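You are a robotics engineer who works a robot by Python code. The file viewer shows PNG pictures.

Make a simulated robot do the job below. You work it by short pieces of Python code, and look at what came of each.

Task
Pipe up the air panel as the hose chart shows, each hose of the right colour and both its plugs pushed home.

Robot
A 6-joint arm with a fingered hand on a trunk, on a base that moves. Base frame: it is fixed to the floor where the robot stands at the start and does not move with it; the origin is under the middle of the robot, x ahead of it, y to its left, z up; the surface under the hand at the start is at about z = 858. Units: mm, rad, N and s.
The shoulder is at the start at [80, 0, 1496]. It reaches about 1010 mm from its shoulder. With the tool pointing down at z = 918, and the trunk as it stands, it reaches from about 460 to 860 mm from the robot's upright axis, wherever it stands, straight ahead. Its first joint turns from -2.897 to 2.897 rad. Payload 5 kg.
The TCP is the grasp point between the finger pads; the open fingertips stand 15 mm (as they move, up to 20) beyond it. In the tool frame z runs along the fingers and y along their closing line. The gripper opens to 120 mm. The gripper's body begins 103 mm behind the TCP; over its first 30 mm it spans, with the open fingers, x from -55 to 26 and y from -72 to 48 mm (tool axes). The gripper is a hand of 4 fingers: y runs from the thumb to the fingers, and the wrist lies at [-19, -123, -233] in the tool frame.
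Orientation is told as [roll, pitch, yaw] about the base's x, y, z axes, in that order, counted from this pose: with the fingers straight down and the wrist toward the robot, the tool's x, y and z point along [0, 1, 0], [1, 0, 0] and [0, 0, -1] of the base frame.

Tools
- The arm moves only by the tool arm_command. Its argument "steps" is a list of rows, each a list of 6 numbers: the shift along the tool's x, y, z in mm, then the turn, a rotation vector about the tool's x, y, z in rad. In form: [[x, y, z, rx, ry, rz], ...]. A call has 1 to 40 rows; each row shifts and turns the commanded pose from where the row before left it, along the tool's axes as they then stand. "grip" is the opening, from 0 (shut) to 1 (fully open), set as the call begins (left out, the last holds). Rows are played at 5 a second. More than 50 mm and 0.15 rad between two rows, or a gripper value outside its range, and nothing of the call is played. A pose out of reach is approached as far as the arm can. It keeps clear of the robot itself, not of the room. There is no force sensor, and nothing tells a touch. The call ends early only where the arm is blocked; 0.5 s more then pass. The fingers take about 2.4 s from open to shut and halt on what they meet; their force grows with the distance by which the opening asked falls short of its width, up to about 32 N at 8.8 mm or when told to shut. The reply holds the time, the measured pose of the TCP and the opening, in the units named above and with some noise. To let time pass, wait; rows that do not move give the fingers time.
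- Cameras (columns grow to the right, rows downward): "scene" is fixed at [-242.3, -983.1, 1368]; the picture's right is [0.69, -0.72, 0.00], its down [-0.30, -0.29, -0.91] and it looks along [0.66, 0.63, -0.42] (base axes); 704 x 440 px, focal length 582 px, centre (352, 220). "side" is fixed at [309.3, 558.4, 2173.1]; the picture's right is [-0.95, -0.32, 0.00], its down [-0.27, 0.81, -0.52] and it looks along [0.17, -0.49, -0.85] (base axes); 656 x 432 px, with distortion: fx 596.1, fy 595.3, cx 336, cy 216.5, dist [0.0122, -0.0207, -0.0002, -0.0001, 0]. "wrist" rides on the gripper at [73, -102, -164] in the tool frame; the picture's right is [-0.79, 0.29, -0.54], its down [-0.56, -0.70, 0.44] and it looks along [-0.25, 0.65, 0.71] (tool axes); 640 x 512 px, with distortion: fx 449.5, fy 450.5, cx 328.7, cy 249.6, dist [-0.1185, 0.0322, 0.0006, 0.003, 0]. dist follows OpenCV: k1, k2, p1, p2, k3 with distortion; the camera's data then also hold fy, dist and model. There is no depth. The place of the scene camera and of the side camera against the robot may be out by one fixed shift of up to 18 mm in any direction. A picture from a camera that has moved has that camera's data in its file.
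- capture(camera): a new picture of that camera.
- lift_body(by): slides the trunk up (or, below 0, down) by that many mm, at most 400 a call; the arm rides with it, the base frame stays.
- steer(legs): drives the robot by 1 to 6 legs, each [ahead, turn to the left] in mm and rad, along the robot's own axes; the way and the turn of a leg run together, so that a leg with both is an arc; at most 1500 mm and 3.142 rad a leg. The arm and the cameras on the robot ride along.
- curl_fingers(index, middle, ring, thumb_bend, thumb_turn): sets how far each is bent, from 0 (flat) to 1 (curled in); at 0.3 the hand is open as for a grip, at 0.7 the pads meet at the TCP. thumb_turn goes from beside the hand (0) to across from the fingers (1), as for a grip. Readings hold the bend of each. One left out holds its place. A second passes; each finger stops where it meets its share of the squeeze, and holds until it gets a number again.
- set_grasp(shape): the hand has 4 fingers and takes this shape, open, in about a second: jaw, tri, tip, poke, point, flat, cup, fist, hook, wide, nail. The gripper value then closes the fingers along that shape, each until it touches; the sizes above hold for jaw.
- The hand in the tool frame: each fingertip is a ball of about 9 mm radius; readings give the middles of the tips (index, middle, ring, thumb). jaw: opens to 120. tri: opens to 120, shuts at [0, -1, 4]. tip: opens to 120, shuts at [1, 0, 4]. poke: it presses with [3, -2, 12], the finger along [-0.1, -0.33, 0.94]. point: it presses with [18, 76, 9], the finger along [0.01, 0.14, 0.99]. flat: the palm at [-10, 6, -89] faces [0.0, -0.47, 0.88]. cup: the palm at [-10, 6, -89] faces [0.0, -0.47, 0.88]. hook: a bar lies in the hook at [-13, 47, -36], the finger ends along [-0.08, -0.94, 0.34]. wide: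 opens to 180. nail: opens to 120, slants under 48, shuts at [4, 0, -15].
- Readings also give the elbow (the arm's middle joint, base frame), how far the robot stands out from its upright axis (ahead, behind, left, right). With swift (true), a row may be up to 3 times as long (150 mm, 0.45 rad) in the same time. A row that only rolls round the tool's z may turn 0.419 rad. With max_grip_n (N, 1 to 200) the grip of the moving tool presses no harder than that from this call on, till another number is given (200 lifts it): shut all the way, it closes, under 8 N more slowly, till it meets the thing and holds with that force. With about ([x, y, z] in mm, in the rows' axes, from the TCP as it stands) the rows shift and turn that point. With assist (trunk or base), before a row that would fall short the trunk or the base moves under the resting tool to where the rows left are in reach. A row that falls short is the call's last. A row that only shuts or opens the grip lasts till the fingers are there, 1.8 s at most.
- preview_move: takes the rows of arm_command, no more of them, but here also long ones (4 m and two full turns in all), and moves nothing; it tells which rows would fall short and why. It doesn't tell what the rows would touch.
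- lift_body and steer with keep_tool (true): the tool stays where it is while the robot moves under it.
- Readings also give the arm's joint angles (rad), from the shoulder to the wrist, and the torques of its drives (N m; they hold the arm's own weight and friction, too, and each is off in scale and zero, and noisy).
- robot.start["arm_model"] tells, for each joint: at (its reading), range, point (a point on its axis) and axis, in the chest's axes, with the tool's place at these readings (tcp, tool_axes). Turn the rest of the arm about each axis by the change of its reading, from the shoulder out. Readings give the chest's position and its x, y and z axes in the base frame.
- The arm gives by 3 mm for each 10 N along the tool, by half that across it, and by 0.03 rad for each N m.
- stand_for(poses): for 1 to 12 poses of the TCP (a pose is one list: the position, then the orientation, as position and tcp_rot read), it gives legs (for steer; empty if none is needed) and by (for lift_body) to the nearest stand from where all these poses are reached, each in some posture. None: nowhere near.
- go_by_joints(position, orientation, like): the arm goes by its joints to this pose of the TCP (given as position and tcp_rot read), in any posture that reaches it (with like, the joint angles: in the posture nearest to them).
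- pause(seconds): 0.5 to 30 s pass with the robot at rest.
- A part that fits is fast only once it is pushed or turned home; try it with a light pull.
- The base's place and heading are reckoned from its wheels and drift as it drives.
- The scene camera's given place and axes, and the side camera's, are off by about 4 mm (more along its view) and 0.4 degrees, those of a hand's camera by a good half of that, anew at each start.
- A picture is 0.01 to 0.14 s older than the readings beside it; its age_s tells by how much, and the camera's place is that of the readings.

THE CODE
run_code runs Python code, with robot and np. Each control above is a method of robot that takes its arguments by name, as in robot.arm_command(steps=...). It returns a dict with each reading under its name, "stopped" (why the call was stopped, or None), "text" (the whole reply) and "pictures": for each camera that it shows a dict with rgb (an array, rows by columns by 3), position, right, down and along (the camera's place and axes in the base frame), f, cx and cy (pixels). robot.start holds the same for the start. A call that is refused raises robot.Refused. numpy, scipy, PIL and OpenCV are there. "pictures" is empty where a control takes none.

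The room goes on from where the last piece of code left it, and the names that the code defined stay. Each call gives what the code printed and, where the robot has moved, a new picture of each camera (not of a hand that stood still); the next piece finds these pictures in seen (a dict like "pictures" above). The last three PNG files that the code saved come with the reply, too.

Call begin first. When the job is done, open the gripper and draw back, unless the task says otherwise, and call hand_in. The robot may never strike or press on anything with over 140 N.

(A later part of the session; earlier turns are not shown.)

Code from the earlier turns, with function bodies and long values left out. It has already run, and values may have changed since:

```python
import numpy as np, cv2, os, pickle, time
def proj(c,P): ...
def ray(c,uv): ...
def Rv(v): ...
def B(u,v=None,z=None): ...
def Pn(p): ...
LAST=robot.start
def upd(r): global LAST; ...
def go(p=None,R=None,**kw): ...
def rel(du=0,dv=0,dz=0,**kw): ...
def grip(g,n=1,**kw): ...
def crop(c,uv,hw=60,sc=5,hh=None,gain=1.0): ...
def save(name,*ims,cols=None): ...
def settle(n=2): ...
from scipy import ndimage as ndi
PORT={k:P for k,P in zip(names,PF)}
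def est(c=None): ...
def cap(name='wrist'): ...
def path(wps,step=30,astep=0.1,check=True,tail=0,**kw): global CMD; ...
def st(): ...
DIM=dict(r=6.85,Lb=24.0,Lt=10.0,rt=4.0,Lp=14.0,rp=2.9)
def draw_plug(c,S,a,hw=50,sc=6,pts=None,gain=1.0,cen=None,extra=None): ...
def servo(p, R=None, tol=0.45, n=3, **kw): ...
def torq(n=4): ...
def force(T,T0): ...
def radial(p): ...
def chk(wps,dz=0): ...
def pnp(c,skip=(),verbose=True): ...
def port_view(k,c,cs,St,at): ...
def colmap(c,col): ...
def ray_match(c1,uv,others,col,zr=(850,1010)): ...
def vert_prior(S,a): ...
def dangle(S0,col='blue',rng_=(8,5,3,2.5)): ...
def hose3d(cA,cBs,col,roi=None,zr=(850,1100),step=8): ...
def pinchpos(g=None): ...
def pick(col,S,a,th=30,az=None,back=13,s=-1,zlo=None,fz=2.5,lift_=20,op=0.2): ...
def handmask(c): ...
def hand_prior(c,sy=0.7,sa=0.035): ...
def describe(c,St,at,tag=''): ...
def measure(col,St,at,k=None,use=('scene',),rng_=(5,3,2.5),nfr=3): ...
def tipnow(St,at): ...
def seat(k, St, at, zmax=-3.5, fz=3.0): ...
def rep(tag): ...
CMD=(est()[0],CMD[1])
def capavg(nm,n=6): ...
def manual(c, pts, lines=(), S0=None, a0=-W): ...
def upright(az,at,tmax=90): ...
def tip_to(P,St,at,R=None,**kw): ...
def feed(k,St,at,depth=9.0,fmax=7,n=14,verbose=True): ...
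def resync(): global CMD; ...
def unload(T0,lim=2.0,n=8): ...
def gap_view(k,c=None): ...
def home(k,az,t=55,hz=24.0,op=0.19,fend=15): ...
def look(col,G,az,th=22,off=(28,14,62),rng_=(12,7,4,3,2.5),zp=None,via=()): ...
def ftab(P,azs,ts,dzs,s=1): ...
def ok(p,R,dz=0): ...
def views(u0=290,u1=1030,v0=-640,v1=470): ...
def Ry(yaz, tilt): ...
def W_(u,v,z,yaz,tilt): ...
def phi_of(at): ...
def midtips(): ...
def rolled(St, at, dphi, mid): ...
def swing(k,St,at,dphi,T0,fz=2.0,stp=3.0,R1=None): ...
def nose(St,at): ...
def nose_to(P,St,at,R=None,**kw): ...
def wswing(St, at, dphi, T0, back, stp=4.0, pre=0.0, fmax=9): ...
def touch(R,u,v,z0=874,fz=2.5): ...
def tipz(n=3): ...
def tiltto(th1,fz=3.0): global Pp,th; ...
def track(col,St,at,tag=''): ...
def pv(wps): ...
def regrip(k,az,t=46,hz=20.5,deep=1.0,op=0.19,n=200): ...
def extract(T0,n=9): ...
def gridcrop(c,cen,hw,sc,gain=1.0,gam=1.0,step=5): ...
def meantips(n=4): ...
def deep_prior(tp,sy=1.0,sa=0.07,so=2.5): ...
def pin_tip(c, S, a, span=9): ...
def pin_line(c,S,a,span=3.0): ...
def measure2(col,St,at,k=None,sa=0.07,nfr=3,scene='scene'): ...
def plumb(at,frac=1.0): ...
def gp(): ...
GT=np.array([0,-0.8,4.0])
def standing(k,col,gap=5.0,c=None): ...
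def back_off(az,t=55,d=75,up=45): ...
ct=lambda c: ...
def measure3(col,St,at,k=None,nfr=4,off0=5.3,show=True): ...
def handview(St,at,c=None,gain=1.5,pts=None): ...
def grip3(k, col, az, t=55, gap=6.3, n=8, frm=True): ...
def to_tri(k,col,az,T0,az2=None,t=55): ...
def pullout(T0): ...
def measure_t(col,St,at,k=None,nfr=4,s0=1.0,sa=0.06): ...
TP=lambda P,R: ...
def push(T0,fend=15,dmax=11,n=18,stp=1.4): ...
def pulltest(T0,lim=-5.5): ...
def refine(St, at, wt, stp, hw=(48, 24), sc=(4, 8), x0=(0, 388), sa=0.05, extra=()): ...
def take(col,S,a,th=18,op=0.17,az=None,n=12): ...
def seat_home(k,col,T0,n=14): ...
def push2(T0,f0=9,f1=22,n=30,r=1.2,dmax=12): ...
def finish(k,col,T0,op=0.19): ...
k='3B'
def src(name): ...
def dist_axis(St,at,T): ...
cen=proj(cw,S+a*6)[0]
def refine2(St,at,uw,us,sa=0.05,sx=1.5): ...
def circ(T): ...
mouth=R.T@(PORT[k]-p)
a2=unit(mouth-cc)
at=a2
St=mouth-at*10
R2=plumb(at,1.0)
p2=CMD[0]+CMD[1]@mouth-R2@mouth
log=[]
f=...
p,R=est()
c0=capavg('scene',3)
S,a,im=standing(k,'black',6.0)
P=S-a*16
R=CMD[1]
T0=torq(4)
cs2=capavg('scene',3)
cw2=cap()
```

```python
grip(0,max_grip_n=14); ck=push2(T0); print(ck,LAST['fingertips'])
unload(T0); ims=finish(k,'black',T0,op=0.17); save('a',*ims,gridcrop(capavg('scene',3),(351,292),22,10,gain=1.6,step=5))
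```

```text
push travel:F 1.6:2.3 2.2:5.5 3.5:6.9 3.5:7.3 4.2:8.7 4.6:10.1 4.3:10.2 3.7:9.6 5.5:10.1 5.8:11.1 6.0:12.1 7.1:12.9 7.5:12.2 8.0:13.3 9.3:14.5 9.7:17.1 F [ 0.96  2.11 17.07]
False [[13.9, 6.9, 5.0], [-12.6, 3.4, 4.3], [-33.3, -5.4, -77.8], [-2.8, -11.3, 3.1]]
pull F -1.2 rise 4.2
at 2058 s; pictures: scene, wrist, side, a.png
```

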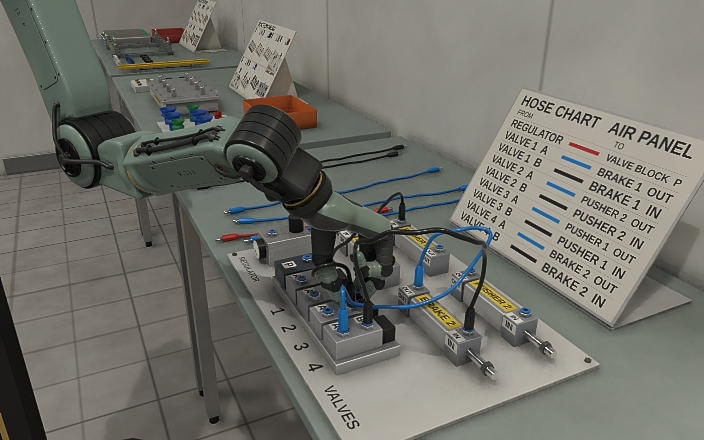

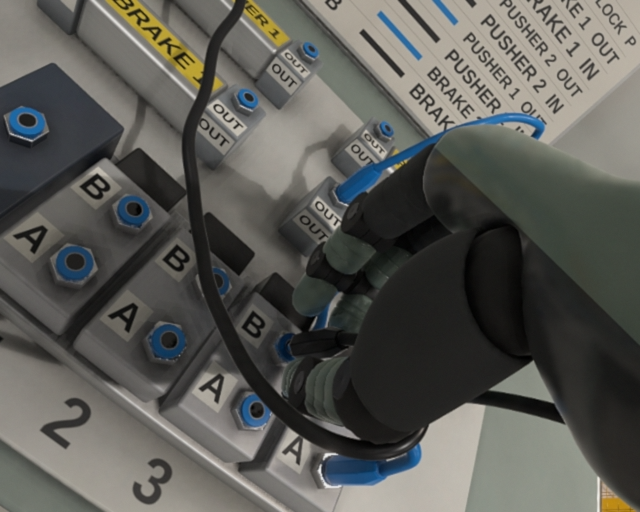

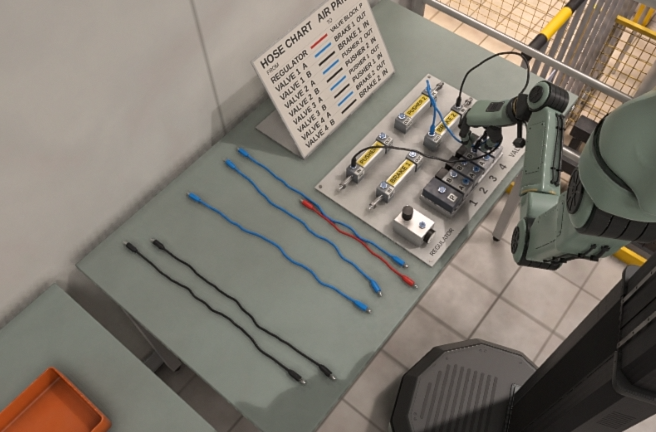

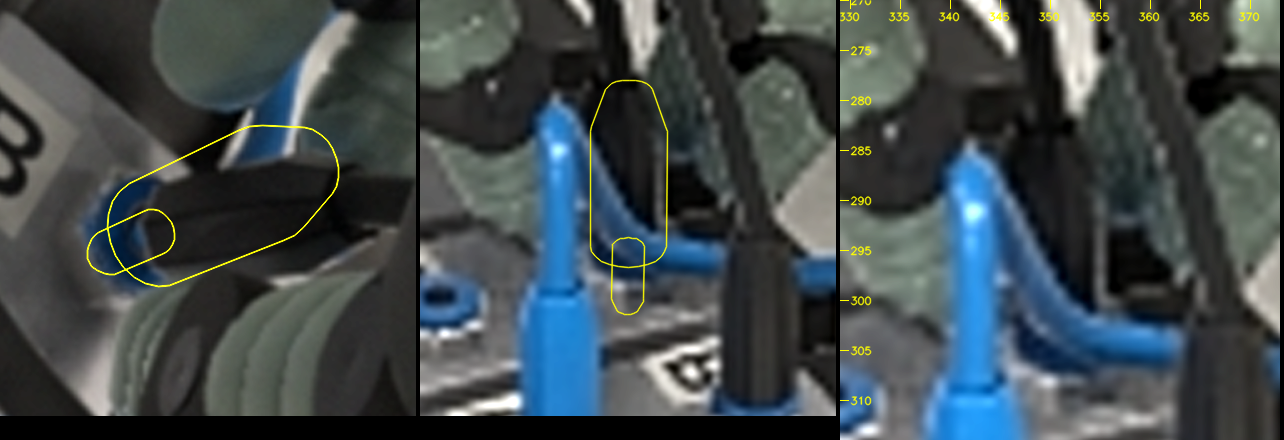

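```python
ims=[]
for d in [(2,0,18),(6,0,18),(8,2,18)]:
    rel(*d,step=6,check=False,tail=1); c=cap(); ims+=[crop(c,(330,330),170,1.5),crop(capavg('scene',2),(355,275),51,5,gain=1.5)]
save('a',*ims[0::2],*ims[1::2],cols=3)
```

```text
at 2062 s; pictures: scene, wrist, side, a.png
```

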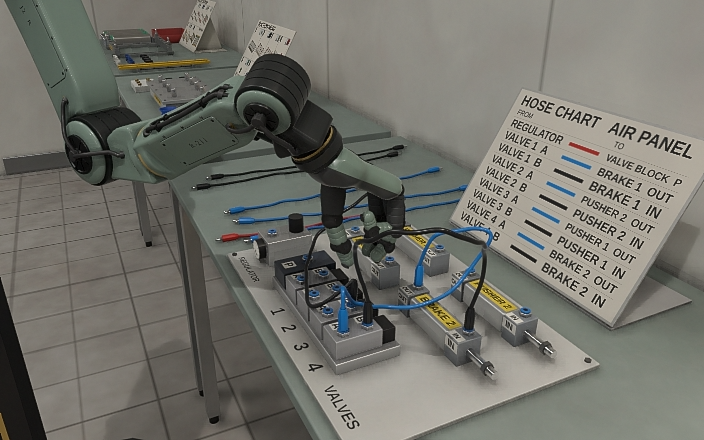

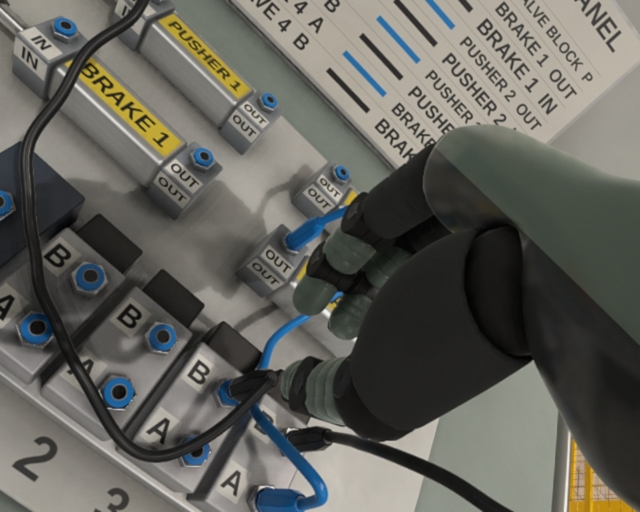

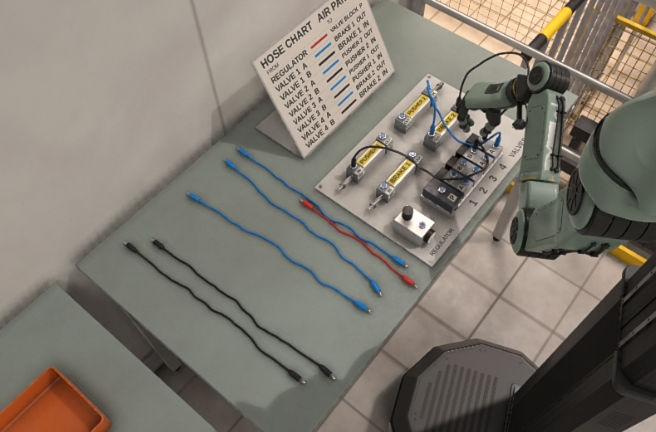

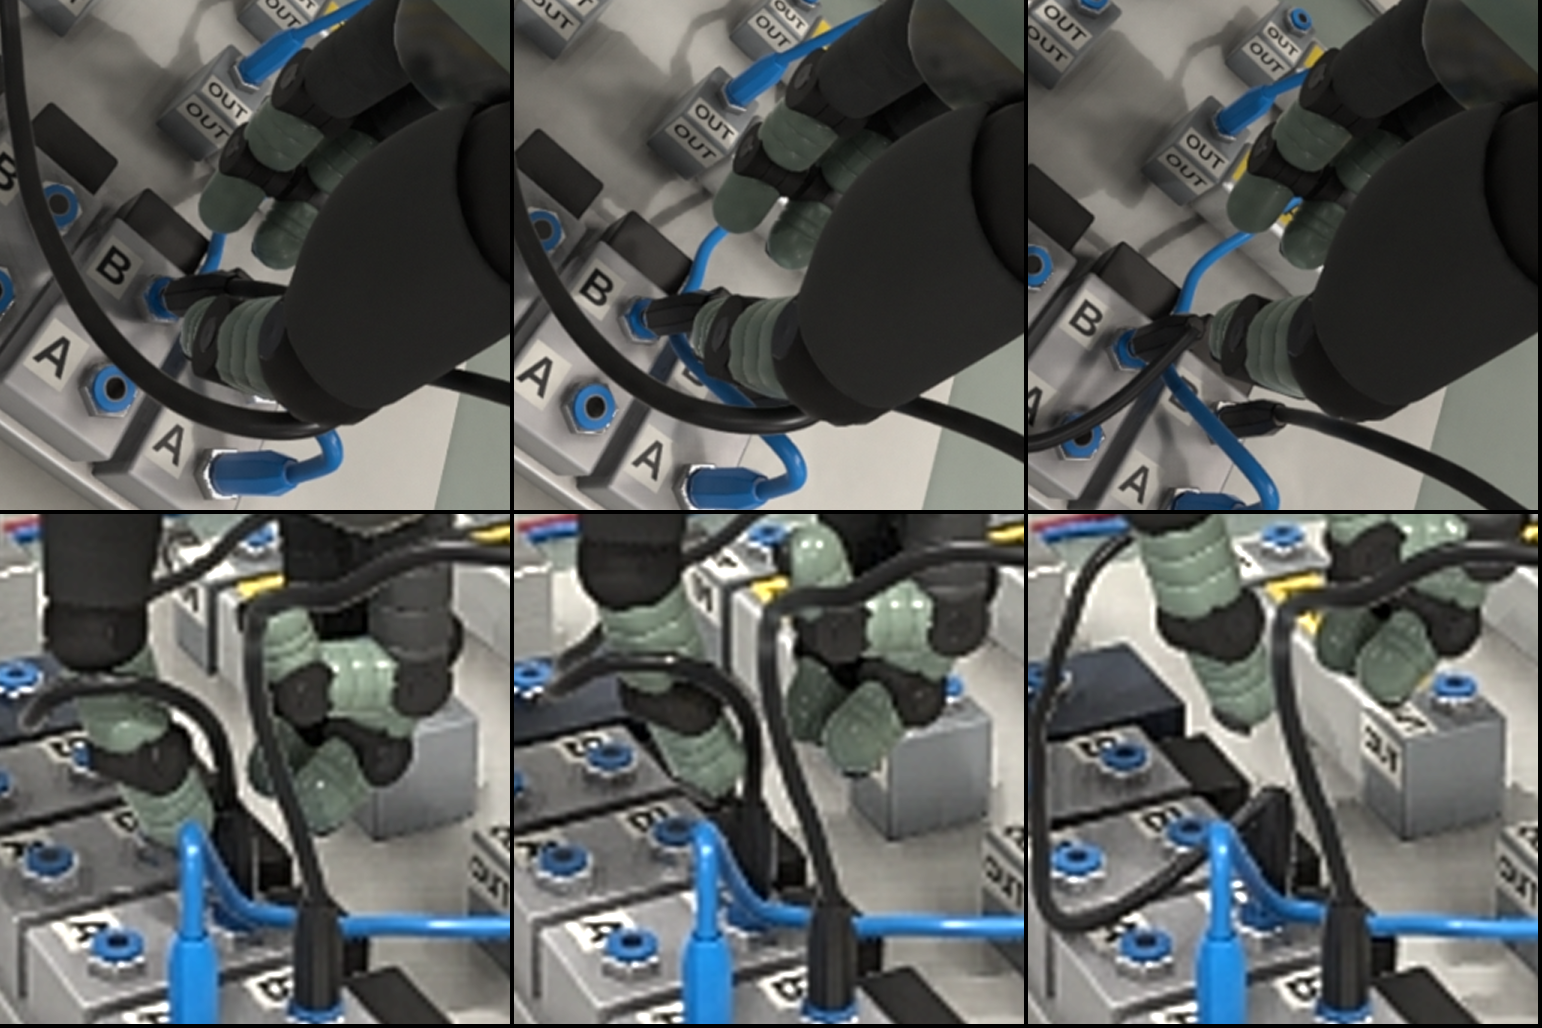

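```python
cw=capavg('wrist',3); cs=capavg('scene',6); cd=capavg('side',4)
cen=proj(cw,PORT[k]+[0,0,12])[0]
save('a',gridcrop(cw,cen,60,6,gain=1.2,gam=0.75,step=10),gridcrop(cs,(345,285),45,8,gain=1.4,step=10))
save('b',gridcrop(cd,proj(cd,PORT[k])[0],60,7,gain=1.4,step=10))
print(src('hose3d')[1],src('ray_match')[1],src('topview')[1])
```

```text
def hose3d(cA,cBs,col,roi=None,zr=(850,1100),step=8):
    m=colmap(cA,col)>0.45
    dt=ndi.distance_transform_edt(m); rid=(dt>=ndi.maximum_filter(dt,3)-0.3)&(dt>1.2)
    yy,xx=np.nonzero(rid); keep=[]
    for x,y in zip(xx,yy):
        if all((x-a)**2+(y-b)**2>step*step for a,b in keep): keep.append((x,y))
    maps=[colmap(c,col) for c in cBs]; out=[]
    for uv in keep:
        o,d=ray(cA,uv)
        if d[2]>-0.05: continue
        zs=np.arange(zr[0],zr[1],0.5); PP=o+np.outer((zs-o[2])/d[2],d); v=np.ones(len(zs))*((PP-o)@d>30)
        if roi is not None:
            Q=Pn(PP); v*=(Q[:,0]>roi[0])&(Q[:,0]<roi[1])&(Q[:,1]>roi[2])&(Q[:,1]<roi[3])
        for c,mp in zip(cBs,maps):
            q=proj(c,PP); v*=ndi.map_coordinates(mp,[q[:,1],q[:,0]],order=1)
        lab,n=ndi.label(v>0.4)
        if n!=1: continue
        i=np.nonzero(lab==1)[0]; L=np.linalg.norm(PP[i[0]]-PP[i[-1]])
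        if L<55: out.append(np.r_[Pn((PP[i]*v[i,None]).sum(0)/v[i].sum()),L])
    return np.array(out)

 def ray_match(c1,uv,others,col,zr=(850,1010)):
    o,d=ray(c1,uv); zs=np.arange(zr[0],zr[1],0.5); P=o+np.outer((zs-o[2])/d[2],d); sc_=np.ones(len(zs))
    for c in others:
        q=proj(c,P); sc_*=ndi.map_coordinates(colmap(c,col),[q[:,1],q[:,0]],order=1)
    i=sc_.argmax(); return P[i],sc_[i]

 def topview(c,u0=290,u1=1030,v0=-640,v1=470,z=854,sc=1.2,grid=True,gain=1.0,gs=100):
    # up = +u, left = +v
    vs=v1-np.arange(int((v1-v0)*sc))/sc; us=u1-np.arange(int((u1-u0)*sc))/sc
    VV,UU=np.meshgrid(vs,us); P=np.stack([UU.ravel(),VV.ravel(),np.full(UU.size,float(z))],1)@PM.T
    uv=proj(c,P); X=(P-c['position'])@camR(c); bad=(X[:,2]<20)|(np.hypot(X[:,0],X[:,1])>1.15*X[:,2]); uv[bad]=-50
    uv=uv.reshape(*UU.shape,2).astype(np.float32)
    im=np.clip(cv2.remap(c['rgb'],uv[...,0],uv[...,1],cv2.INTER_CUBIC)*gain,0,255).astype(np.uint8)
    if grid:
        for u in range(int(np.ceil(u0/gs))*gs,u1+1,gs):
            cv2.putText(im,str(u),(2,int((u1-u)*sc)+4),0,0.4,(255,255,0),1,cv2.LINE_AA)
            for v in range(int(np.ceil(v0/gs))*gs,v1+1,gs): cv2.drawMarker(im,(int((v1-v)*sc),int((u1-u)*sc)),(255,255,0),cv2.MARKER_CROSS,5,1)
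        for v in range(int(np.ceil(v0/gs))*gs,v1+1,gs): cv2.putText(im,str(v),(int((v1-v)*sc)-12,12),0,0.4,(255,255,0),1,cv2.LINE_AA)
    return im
at 2062 s; pictures: a.png, b.png
```

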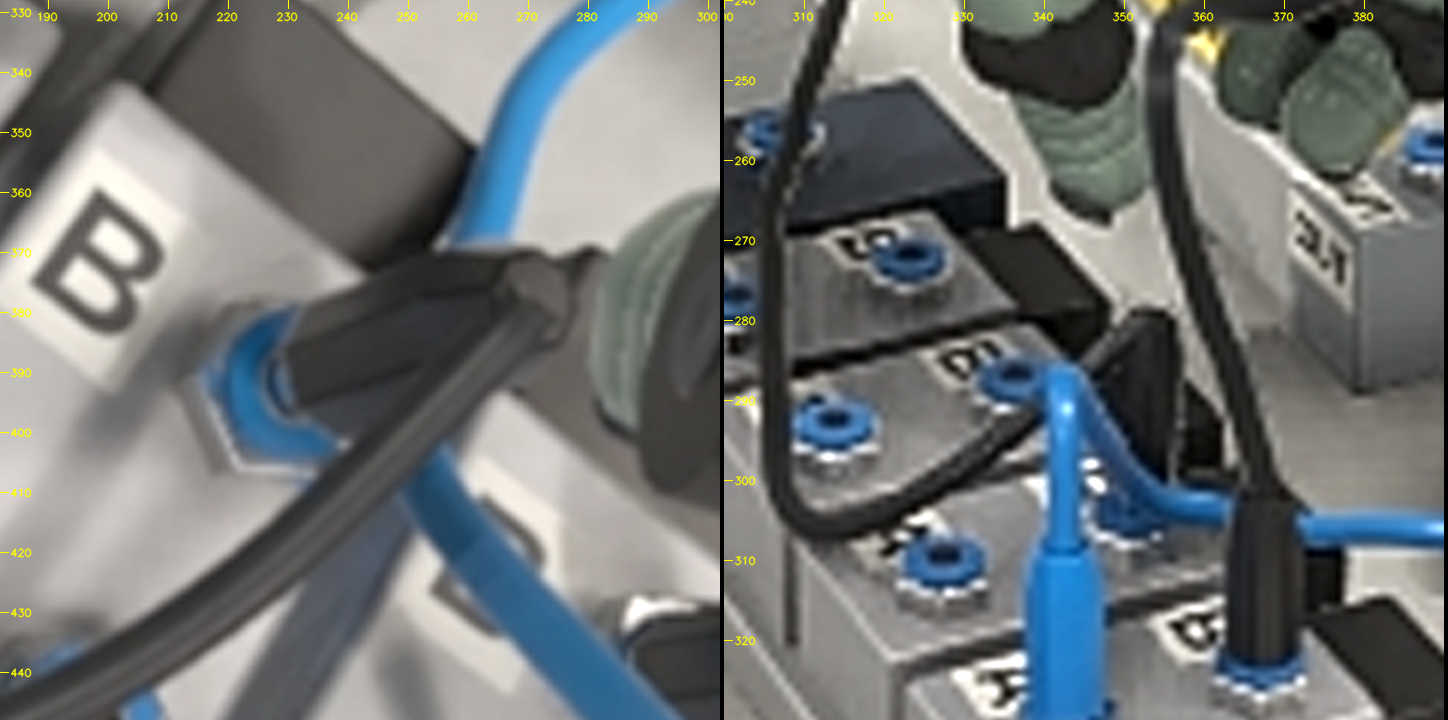

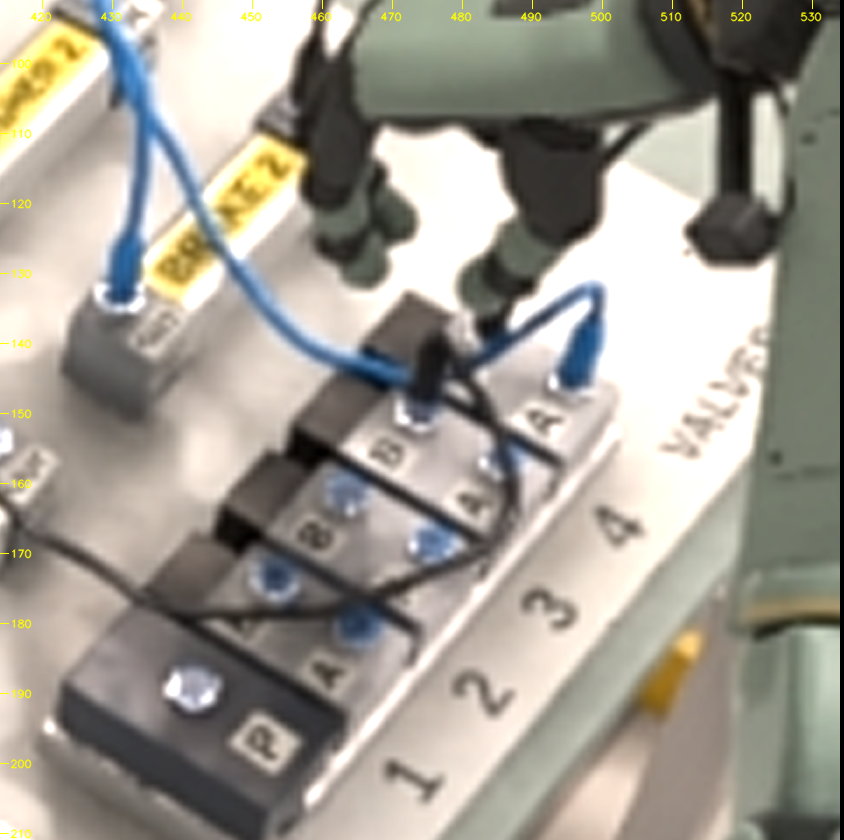

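```python
cwp=pnp(cw,skip=('3B',),verbose=False)
def trip(*obs):
    A=np.zeros((3,3)); b=np.zeros(3)
    for c,uv in obs:
        o,d=ray(c,np.array(uv,float)); M=np.eye(3)-np.outer(d,d); A+=M; b+=M@o
    P=np.linalg.solve(A,b); return Pn(P).round(1),[np.round(proj(c,P)[0]-uv,1) for c,uv in obs]
for uv in [(262,365),(264,355),(270,343),(285,331),(255,410),(275,435),(300,465),(320,490)]:
    P,s=ray_match(cwp,np.array(uv,float),[cs,cd],'blue'); print(uv,Pn(P).round(1),round(s,2))
print('top',trip((cwp,(270,377)),(cs,(353.5,280)),(cd,(476,139))))
print('low',trip((cwp,(140,455)),(cs,(312,305)),(cd,(486,165))))
for uv in [(215,430),(180,448),(110,430),(70,350),(40,290),(30,200),(40,130),(70,85)]:
    o,d=ray(cwp,np.array(uv,float)); zs=np.arange(900,1030,0.5); PP=o+np.outer((zs-o[2])/d[2],d)
    q=proj(cd,PP); g=ndi.map_coordinates(cd['rgb'].mean(2),[q[:,1],q[:,0]],order=1); q2=proj(cs,PP); g2=ndi.map_coordinates(cs['rgb'].mean(2),[q2[:,1],q2[:,0]],order=1)
    i=(g/1.5+g2).argmin(); print(uv,Pn(PP[i]).round(0),g[i].round(),g2[i].round())
```

```text
(262, 365) [ 453.8 -382.5  905. ] 0.24
(264, 355) [ 460.6 -380.6  904. ] 0.19
(270, 343) [ 470.3 -380.1  903.5] 0.0
(285, 331) [ 518.2 -403.2  850. ] 0.0
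(255, 410) [ 409.7 -376.1  950. ] 0.0
(275, 435) [ 411.4 -398.5  935. ] 0.06
(300, 465) [ 395.9 -403.7  964. ] 0.0
(320, 490) [ 389.3 -414.1  971.5] 0.06
top (array([ 428. , -374.4,  953.5]), [array([ 2.7, -0.5]), array([ 0.7, -0.5]), array([0.3, 0.9])])
low (array([ 372.4, -349.8,  913.1]), [array([ 4.7, -3. ]), array([-0.4, -0.2]), array([0.4, 0.7])])
(215, 430) [ 366. -339. 1030.] 58.0 21.0
(180, 448) [ 382. -363.  918.] 57.0 19.0
(110, 430) [ 367. -326.  938.] 67.0 18.0
(70, 350) [ 387. -291.  922.] 32.0 27.0
(40, 290) [ 377. -273.  996.] 43.0 15.0
(30, 200) [ 424. -230.  940.] 32.0 26.0
(40, 130) [ 423. -229.  995.] 22.0 41.0
(70, 85) [ 474. -202.  962.] 51.0 33.0
at 2062 s; pictures: none, as the robot has not moved
```

```python
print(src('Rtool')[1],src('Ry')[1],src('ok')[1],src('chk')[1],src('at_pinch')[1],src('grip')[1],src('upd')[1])
rel(15,25,55,step=15,tail=1)
upd(robot.set_grasp(shape='point')); settle(2); print(LAST['fingertips'],LAST['gripper_width']); st()
```

```text
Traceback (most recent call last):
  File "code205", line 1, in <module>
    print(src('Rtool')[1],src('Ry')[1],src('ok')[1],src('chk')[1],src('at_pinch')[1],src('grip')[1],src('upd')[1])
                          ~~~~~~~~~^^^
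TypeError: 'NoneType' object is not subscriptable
at 2062 s; pictures: none, as the robot has not moved
```

```python
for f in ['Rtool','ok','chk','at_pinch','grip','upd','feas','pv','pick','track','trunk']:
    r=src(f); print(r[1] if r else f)
import subprocess; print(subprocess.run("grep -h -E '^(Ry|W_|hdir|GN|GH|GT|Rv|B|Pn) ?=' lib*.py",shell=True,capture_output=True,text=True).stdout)
rel(15,25,55,step=15,tail=1)
upd(robot.set_grasp(shape='point')); settle(2); print(LAST['fingertips'],LAST['gripper_width']); st()
```

```text
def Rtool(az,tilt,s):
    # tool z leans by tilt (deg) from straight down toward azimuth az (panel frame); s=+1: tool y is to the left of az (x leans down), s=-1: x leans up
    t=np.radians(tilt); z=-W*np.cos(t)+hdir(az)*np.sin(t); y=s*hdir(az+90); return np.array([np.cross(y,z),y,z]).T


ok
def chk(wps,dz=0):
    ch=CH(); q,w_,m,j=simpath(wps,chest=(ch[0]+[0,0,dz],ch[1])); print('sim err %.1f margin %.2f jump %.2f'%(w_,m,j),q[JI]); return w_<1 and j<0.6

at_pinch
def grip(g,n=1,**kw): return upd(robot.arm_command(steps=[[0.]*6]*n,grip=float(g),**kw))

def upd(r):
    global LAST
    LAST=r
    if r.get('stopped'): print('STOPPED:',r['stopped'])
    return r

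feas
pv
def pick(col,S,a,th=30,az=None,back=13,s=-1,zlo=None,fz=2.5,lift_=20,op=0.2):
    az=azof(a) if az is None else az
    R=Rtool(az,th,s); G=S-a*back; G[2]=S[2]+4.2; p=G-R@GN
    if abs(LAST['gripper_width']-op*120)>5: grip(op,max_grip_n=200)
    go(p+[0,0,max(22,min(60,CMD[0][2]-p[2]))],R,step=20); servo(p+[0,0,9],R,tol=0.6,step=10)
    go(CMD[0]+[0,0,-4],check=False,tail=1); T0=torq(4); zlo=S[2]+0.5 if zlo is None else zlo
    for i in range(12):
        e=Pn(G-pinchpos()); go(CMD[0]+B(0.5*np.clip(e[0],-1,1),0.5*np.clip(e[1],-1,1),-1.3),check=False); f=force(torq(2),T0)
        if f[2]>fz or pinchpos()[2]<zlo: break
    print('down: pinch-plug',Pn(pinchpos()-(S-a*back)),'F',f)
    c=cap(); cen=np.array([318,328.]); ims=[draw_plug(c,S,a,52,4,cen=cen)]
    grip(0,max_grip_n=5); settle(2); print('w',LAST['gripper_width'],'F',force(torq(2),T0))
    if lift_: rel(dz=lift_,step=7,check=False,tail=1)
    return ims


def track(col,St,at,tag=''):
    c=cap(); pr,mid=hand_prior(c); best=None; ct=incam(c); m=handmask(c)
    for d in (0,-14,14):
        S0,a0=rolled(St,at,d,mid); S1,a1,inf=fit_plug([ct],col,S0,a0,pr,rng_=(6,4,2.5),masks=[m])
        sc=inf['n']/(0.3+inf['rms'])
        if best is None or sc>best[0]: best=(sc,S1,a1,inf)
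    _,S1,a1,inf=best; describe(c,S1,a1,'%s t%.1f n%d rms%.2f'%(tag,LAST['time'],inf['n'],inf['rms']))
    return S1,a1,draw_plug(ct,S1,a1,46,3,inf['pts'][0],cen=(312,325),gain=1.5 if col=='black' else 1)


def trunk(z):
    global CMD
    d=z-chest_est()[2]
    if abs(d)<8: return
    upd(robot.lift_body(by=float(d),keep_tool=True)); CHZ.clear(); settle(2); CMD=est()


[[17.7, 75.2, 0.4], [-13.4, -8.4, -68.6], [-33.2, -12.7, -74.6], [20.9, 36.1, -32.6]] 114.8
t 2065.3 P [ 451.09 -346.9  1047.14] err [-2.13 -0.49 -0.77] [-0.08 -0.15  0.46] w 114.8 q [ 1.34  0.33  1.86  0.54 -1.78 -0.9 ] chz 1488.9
at 2065 s; pictures: scene, wrist, side
```

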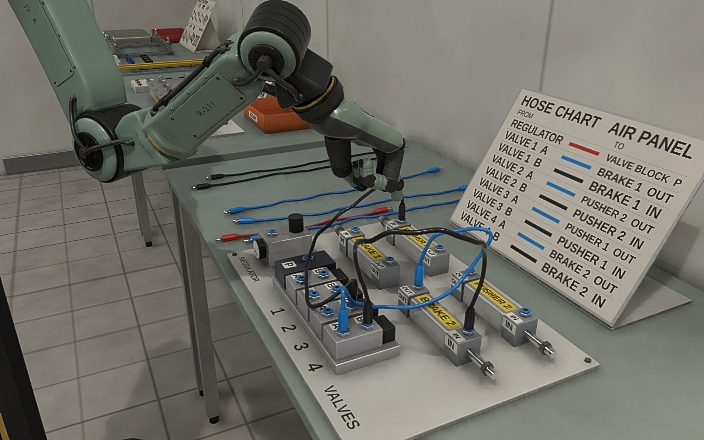

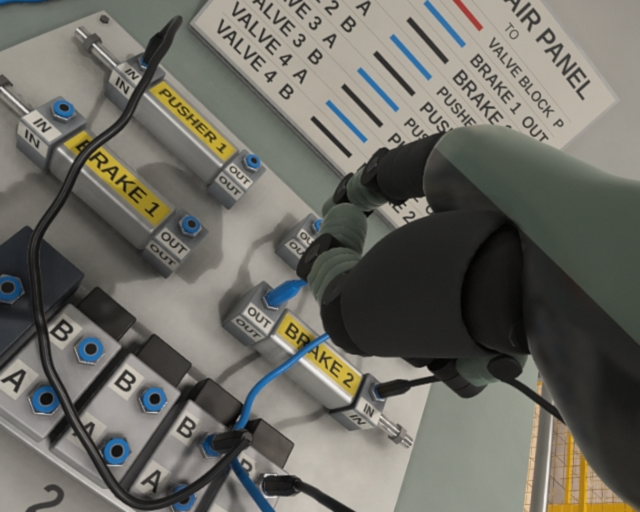

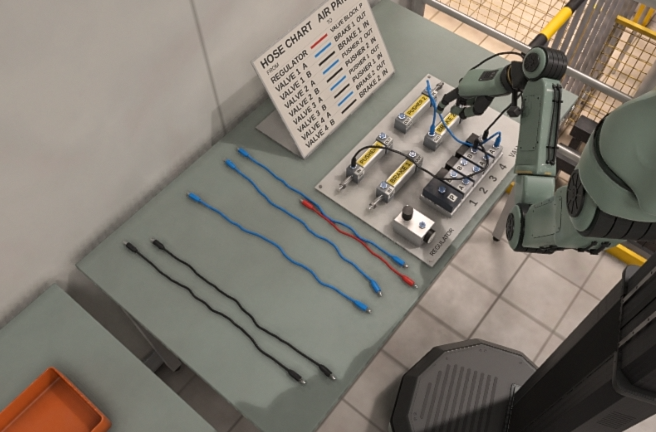

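```python
upd(robot.set_grasp(shape='poke')); settle(2); print(LAST['fingertips'],LAST['gripper_width']); print({k_:v for k_,v in LAST.items() if 'bend' in k_ or 'curl' in k_})
print(list(LAST.keys()))
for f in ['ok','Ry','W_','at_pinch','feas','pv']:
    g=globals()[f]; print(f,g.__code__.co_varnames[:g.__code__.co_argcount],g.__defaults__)
print(Pn(Ry(0,0).T),Pn(Ry(30,20).T))
```

```text
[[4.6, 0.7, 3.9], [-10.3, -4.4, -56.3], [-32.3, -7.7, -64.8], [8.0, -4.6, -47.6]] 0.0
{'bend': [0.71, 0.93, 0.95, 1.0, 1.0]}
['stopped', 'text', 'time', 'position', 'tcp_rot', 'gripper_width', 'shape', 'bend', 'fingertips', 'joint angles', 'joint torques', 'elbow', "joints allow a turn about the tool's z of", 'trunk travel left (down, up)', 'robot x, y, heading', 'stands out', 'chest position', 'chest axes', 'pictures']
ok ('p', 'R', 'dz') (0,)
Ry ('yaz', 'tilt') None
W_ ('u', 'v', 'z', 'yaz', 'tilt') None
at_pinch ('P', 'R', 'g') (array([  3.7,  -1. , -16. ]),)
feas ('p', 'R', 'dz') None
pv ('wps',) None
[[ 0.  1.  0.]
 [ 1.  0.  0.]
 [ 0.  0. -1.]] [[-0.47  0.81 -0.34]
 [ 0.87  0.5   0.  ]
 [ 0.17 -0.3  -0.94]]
at 2068 s; pictures: scene, wrist, side
```

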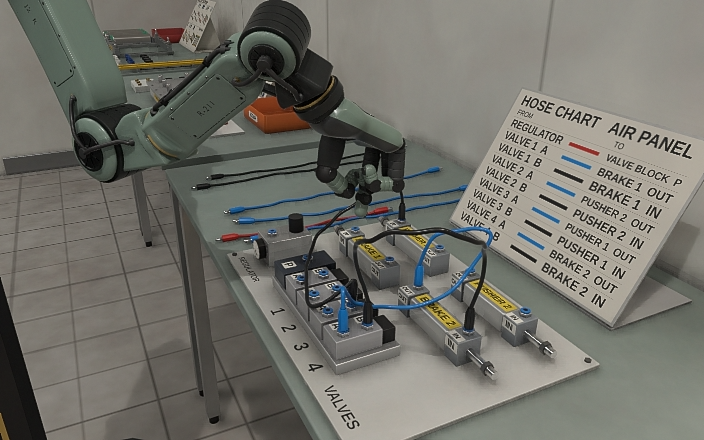

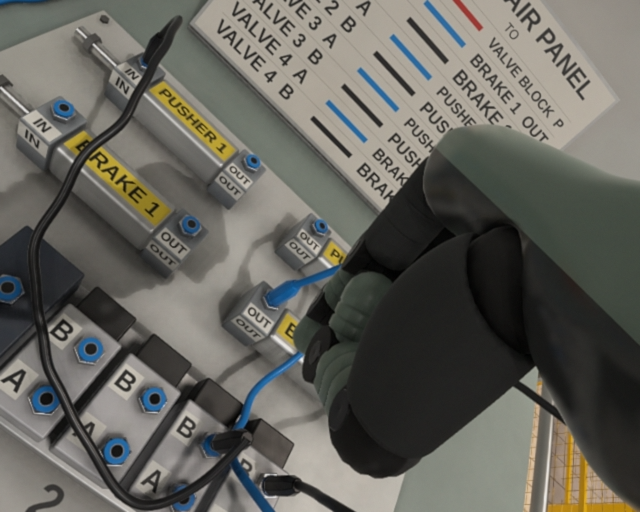

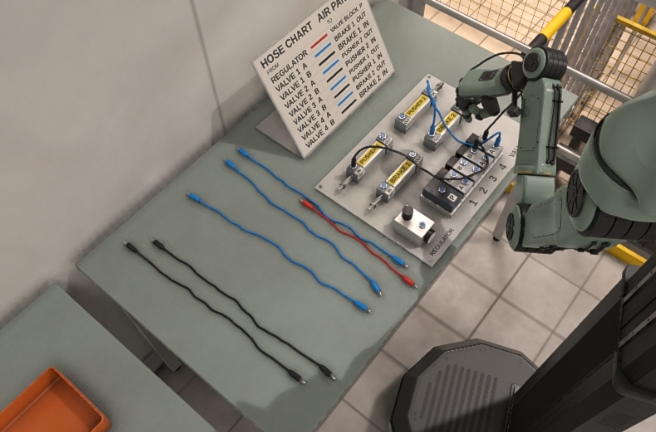

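```python
upd(robot.set_grasp(shape='point')); upd(robot.curl_fingers(thumb_bend=1.0,thumb_turn=1.0)); settle(2); print(LAST['fingertips'],LAST['bend'])
GI=np.array(LAST['fingertips'][0])
def Rp(yaz,tilt,pitch): return Ry(yaz,tilt)@Rv(np.array([1.,0,0])*np.radians(pitch))
print(Pn(Rp(0,15,15).T))
for yaz in (0,-20,20):
  for tl in (0,15):
    for pi in (10,20):
        R=Rp(yaz,tl,pi); print(yaz,tl,pi,ok(B(452,-368,913)-R@GI,R),ok(B(452,-400,913)-R@GI,R))
```

```text
[[16.2, 75.8, 0.0], [-12.8, -8.4, -68.0], [-32.9, -10.8, -73.8], [13.6, 43.5, -40.1]] [0.28, 1.0, 1.0, 1.0, 0.93]
[[ 0.    0.97 -0.26]
 [ 0.97 -0.07 -0.25]
 [-0.26 -0.25 -0.93]]
0 0 10 0.38 0.40
0 0 20 0.27 0.30
0 15 10 0.55 0.56
0 15 20 0.43 0.45
-20 0 10 0.47 0.48
-20 0 20 0.31 0.33
-20 15 10 0.60 0.61
-20 15 20 0.42 0.44
20 0 10 0.29 0.32
20 0 20 0.23 0.27
20 15 10 0.45 0.47
20 15 20 0.39 0.41
at 2071 s; pictures: scene, wrist, side
```

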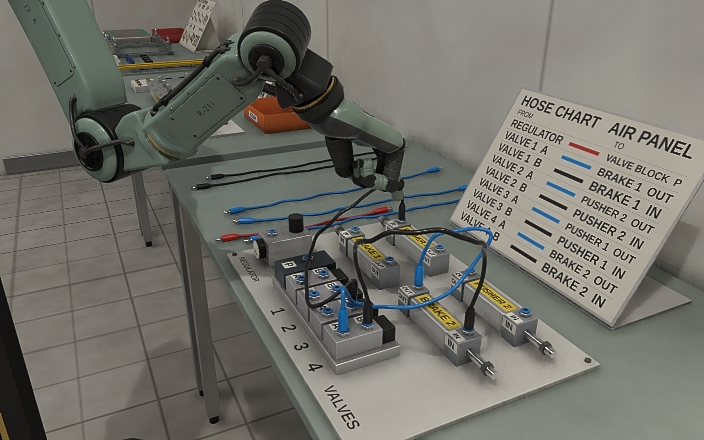

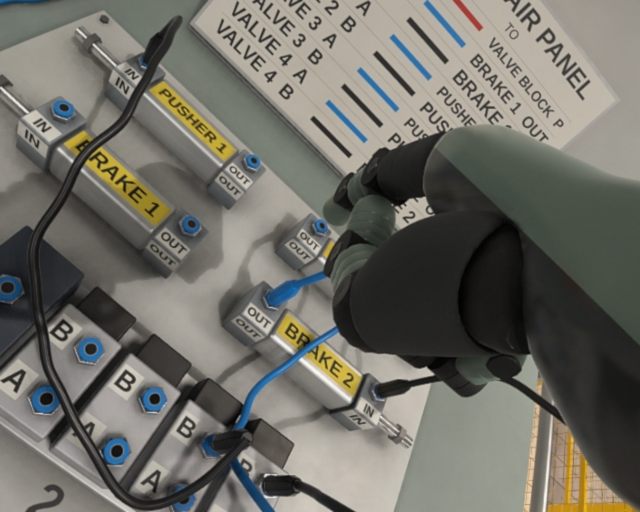

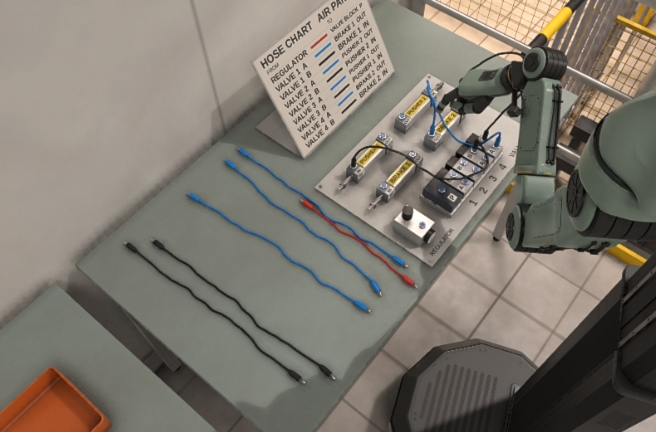

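```python
R=Rp(-35,15,15); TH=np.array(LAST['fingertips'][3]); print(Pn(R@(TH-GI)))
F=lambda u,v,z,R_=None:(B(u,v,z)-(R if R_ is None else R_)@GI,(R if R_ is None else R_))
wps=[F(470,-345,1020),F(458,-360,960),F(456,-364,930)]
print(chk(wps+[F(456,-400,912)]))
path(wps,step=20,astep=0.08,tail=2)
cw=cap(); cs=capavg('scene',3)
save('a',gridcrop(cw,proj(cw,B(450,-375,915))[0],80,4,gain=1.2,gam=0.8,step=20),gridcrop(cs,(365,285),45,7,gain=1.4,step=10))
```

```text
[-11.5   19.87  46.16]
sim err 0.0 margin 0.14 jump 0.09 [ 1.18  0.17  1.79 -0.15 -1.53 -0.3 ]
True
at 2075 s; pictures: scene, wrist, side, a.png
```

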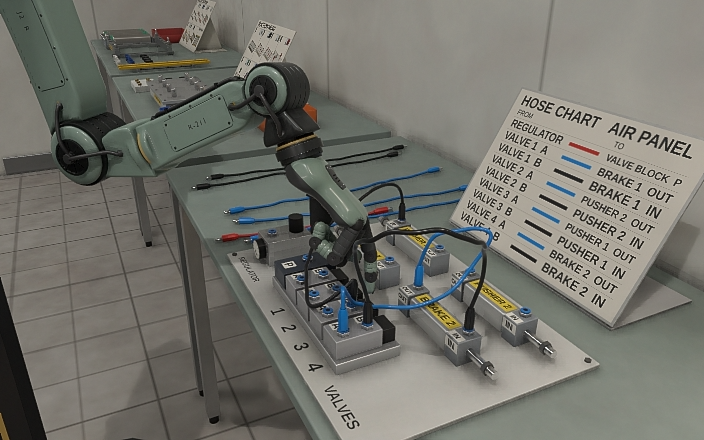

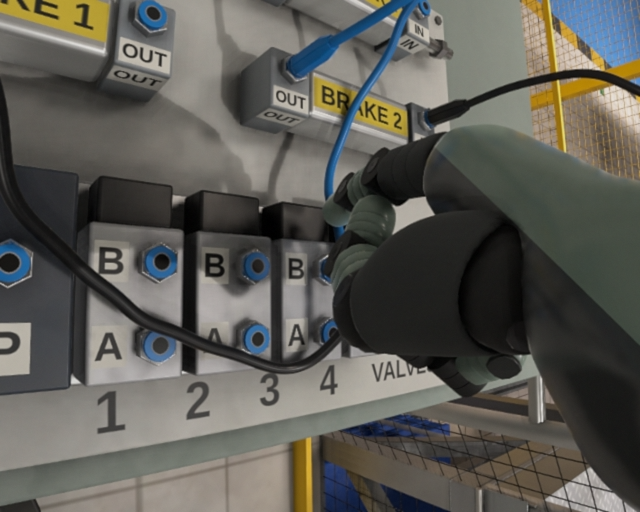

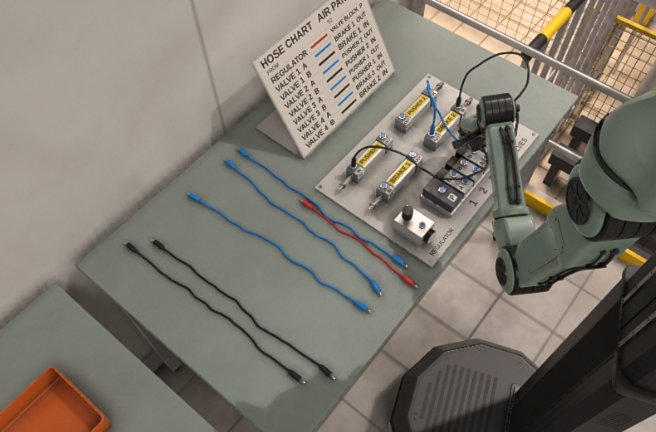

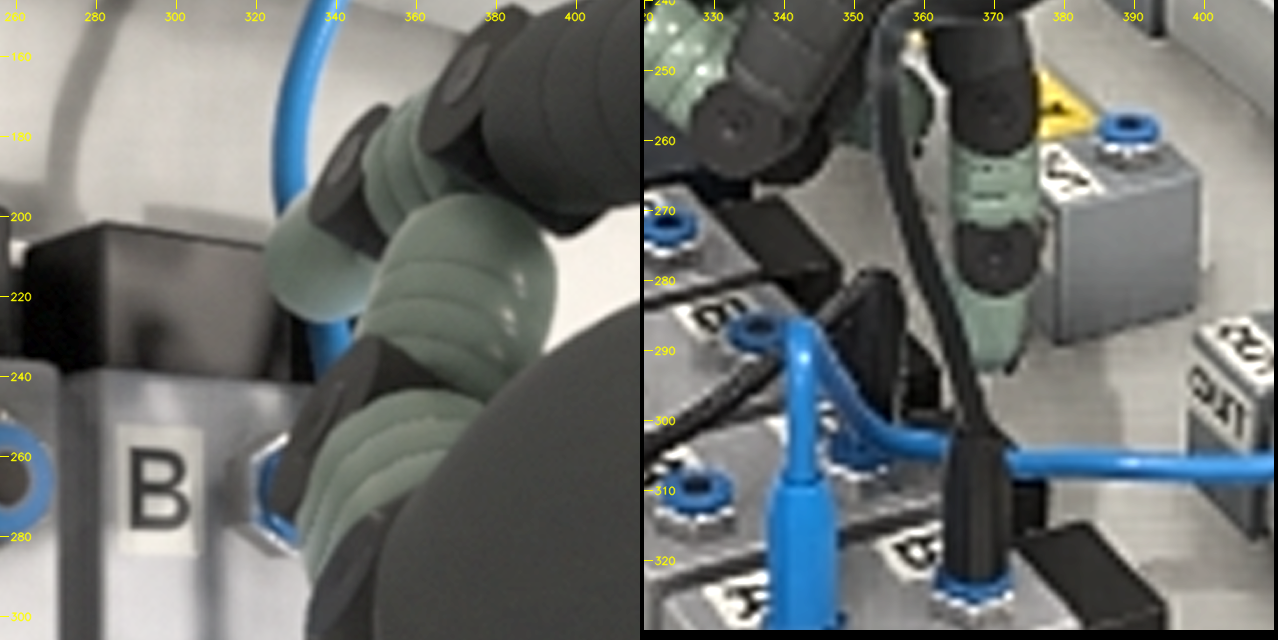

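```python
for uv in [(328,180),(329,195),(337,232)]:
    P,s=ray_match(cw,np.array(uv,float),[cs,cwp],'blue'); print(uv,Pn(P).round(1),round(s,2))
T0=torq(4)
def itip(): p,R_=est(); return Pn(p+R_@GI).round(1)
for z in (922,916,912):
    path([F(456,-364,z)],step=4,check=False); f=force(torq(2),T0); print(itip(),f)
    if f[2]>3: break
ims=[]
for v in (-372,-380,-388,-396):
    path([F(456,v,z)],step=4,check=False); f=force(torq(2),T0); print(itip(),f); ims.append(gridcrop(capavg('scene',2),(362,293),30,7,gain=1.4,step=10))
    if np.linalg.norm(f)>7: break
save('a',*ims)
```

```text
(328, 180) [ 482.4 -383.7  898. ] 0.66
(329, 195) [ 471.8 -381.8  901. ] 0.82
(337, 232) [ 446.6 -377.4  913. ] 0.0
[ 455.8 -365.1  921.5] [-0.03 -0.18 -0.7 ]
[ 455.2 -365.   916.2] [-0.06 -0.11  1.04]
[ 455.1 -364.6  910.8] [0.13 0.13 0.16]
[ 454.9 -372.5  911.6] [ 0.02 -0.13 -0.02]
[ 454.4 -380.1  911.1] [ 0.04  0.03 -0.61]
[ 455.4 -388.8  911.8] [ 0.16  0.39 -0.07]
[ 455.8 -396.7  912.1] [0.41 1.18 0.47]
at 2086 s; pictures: scene, wrist, side, a.png
```

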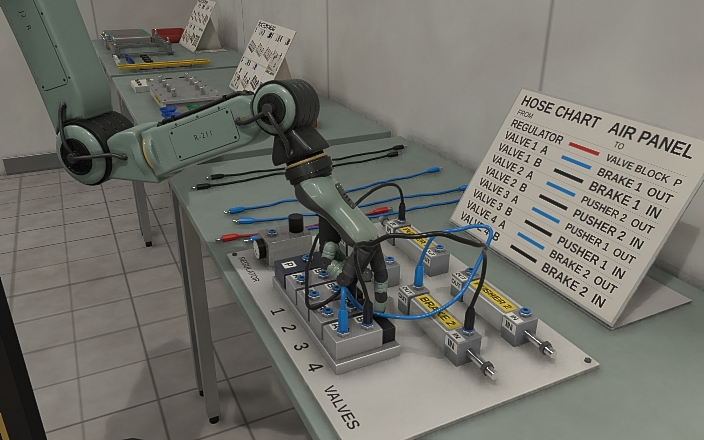

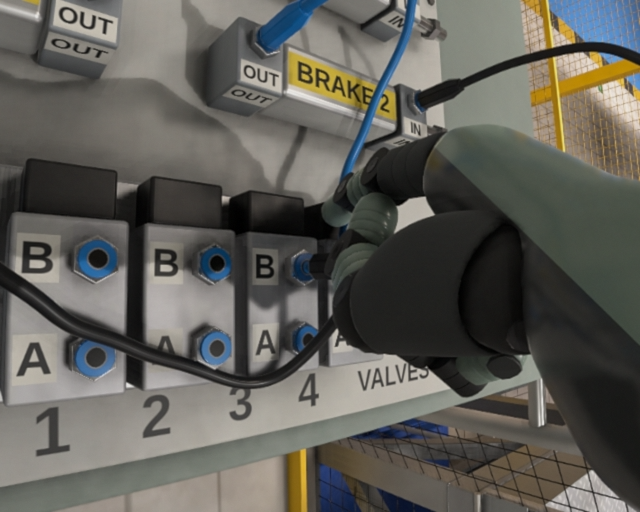

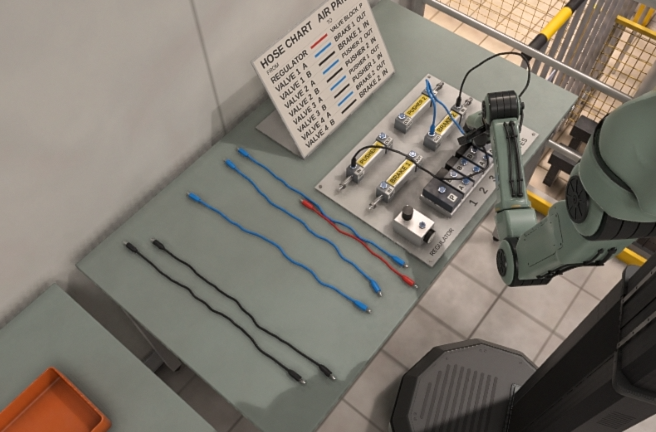

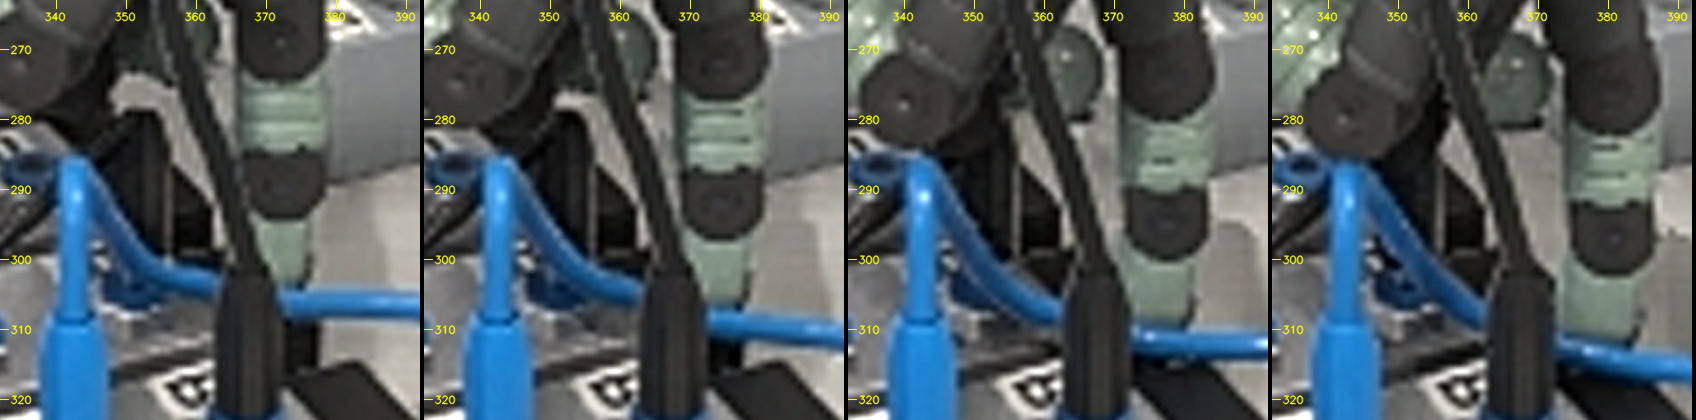

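```python
ims=[]
for w in [(468,-406,911),(478,-418,910),(482,-430,910)]:
    path([F(*w)],step=5,check=False); f=force(torq(2),T0); print(itip(),f)
    if np.linalg.norm(f)>6: break
settle(5); ims.append(gridcrop(capavg('scene',2),(375,293),45,6,gain=1.4,step=10))
path([F(485,-400,925),F(485,-375,990)],step=12,tail=2); 
ims.append(gridcrop(capavg('scene',3),(375,293),45,6,gain=1.4,step=10))
save('a',*ims)
```

```text
[ 466.7 -406.2  910.9] [-0.08  0.78  0.16]
[ 475.8 -418.2  910.5] [-1.05  1.52 -1.6 ]
[ 481.4 -430.5  909.9] [-1.34  2.01 -2.49]
at 2097 s; pictures: scene, wrist, side, a.png
```

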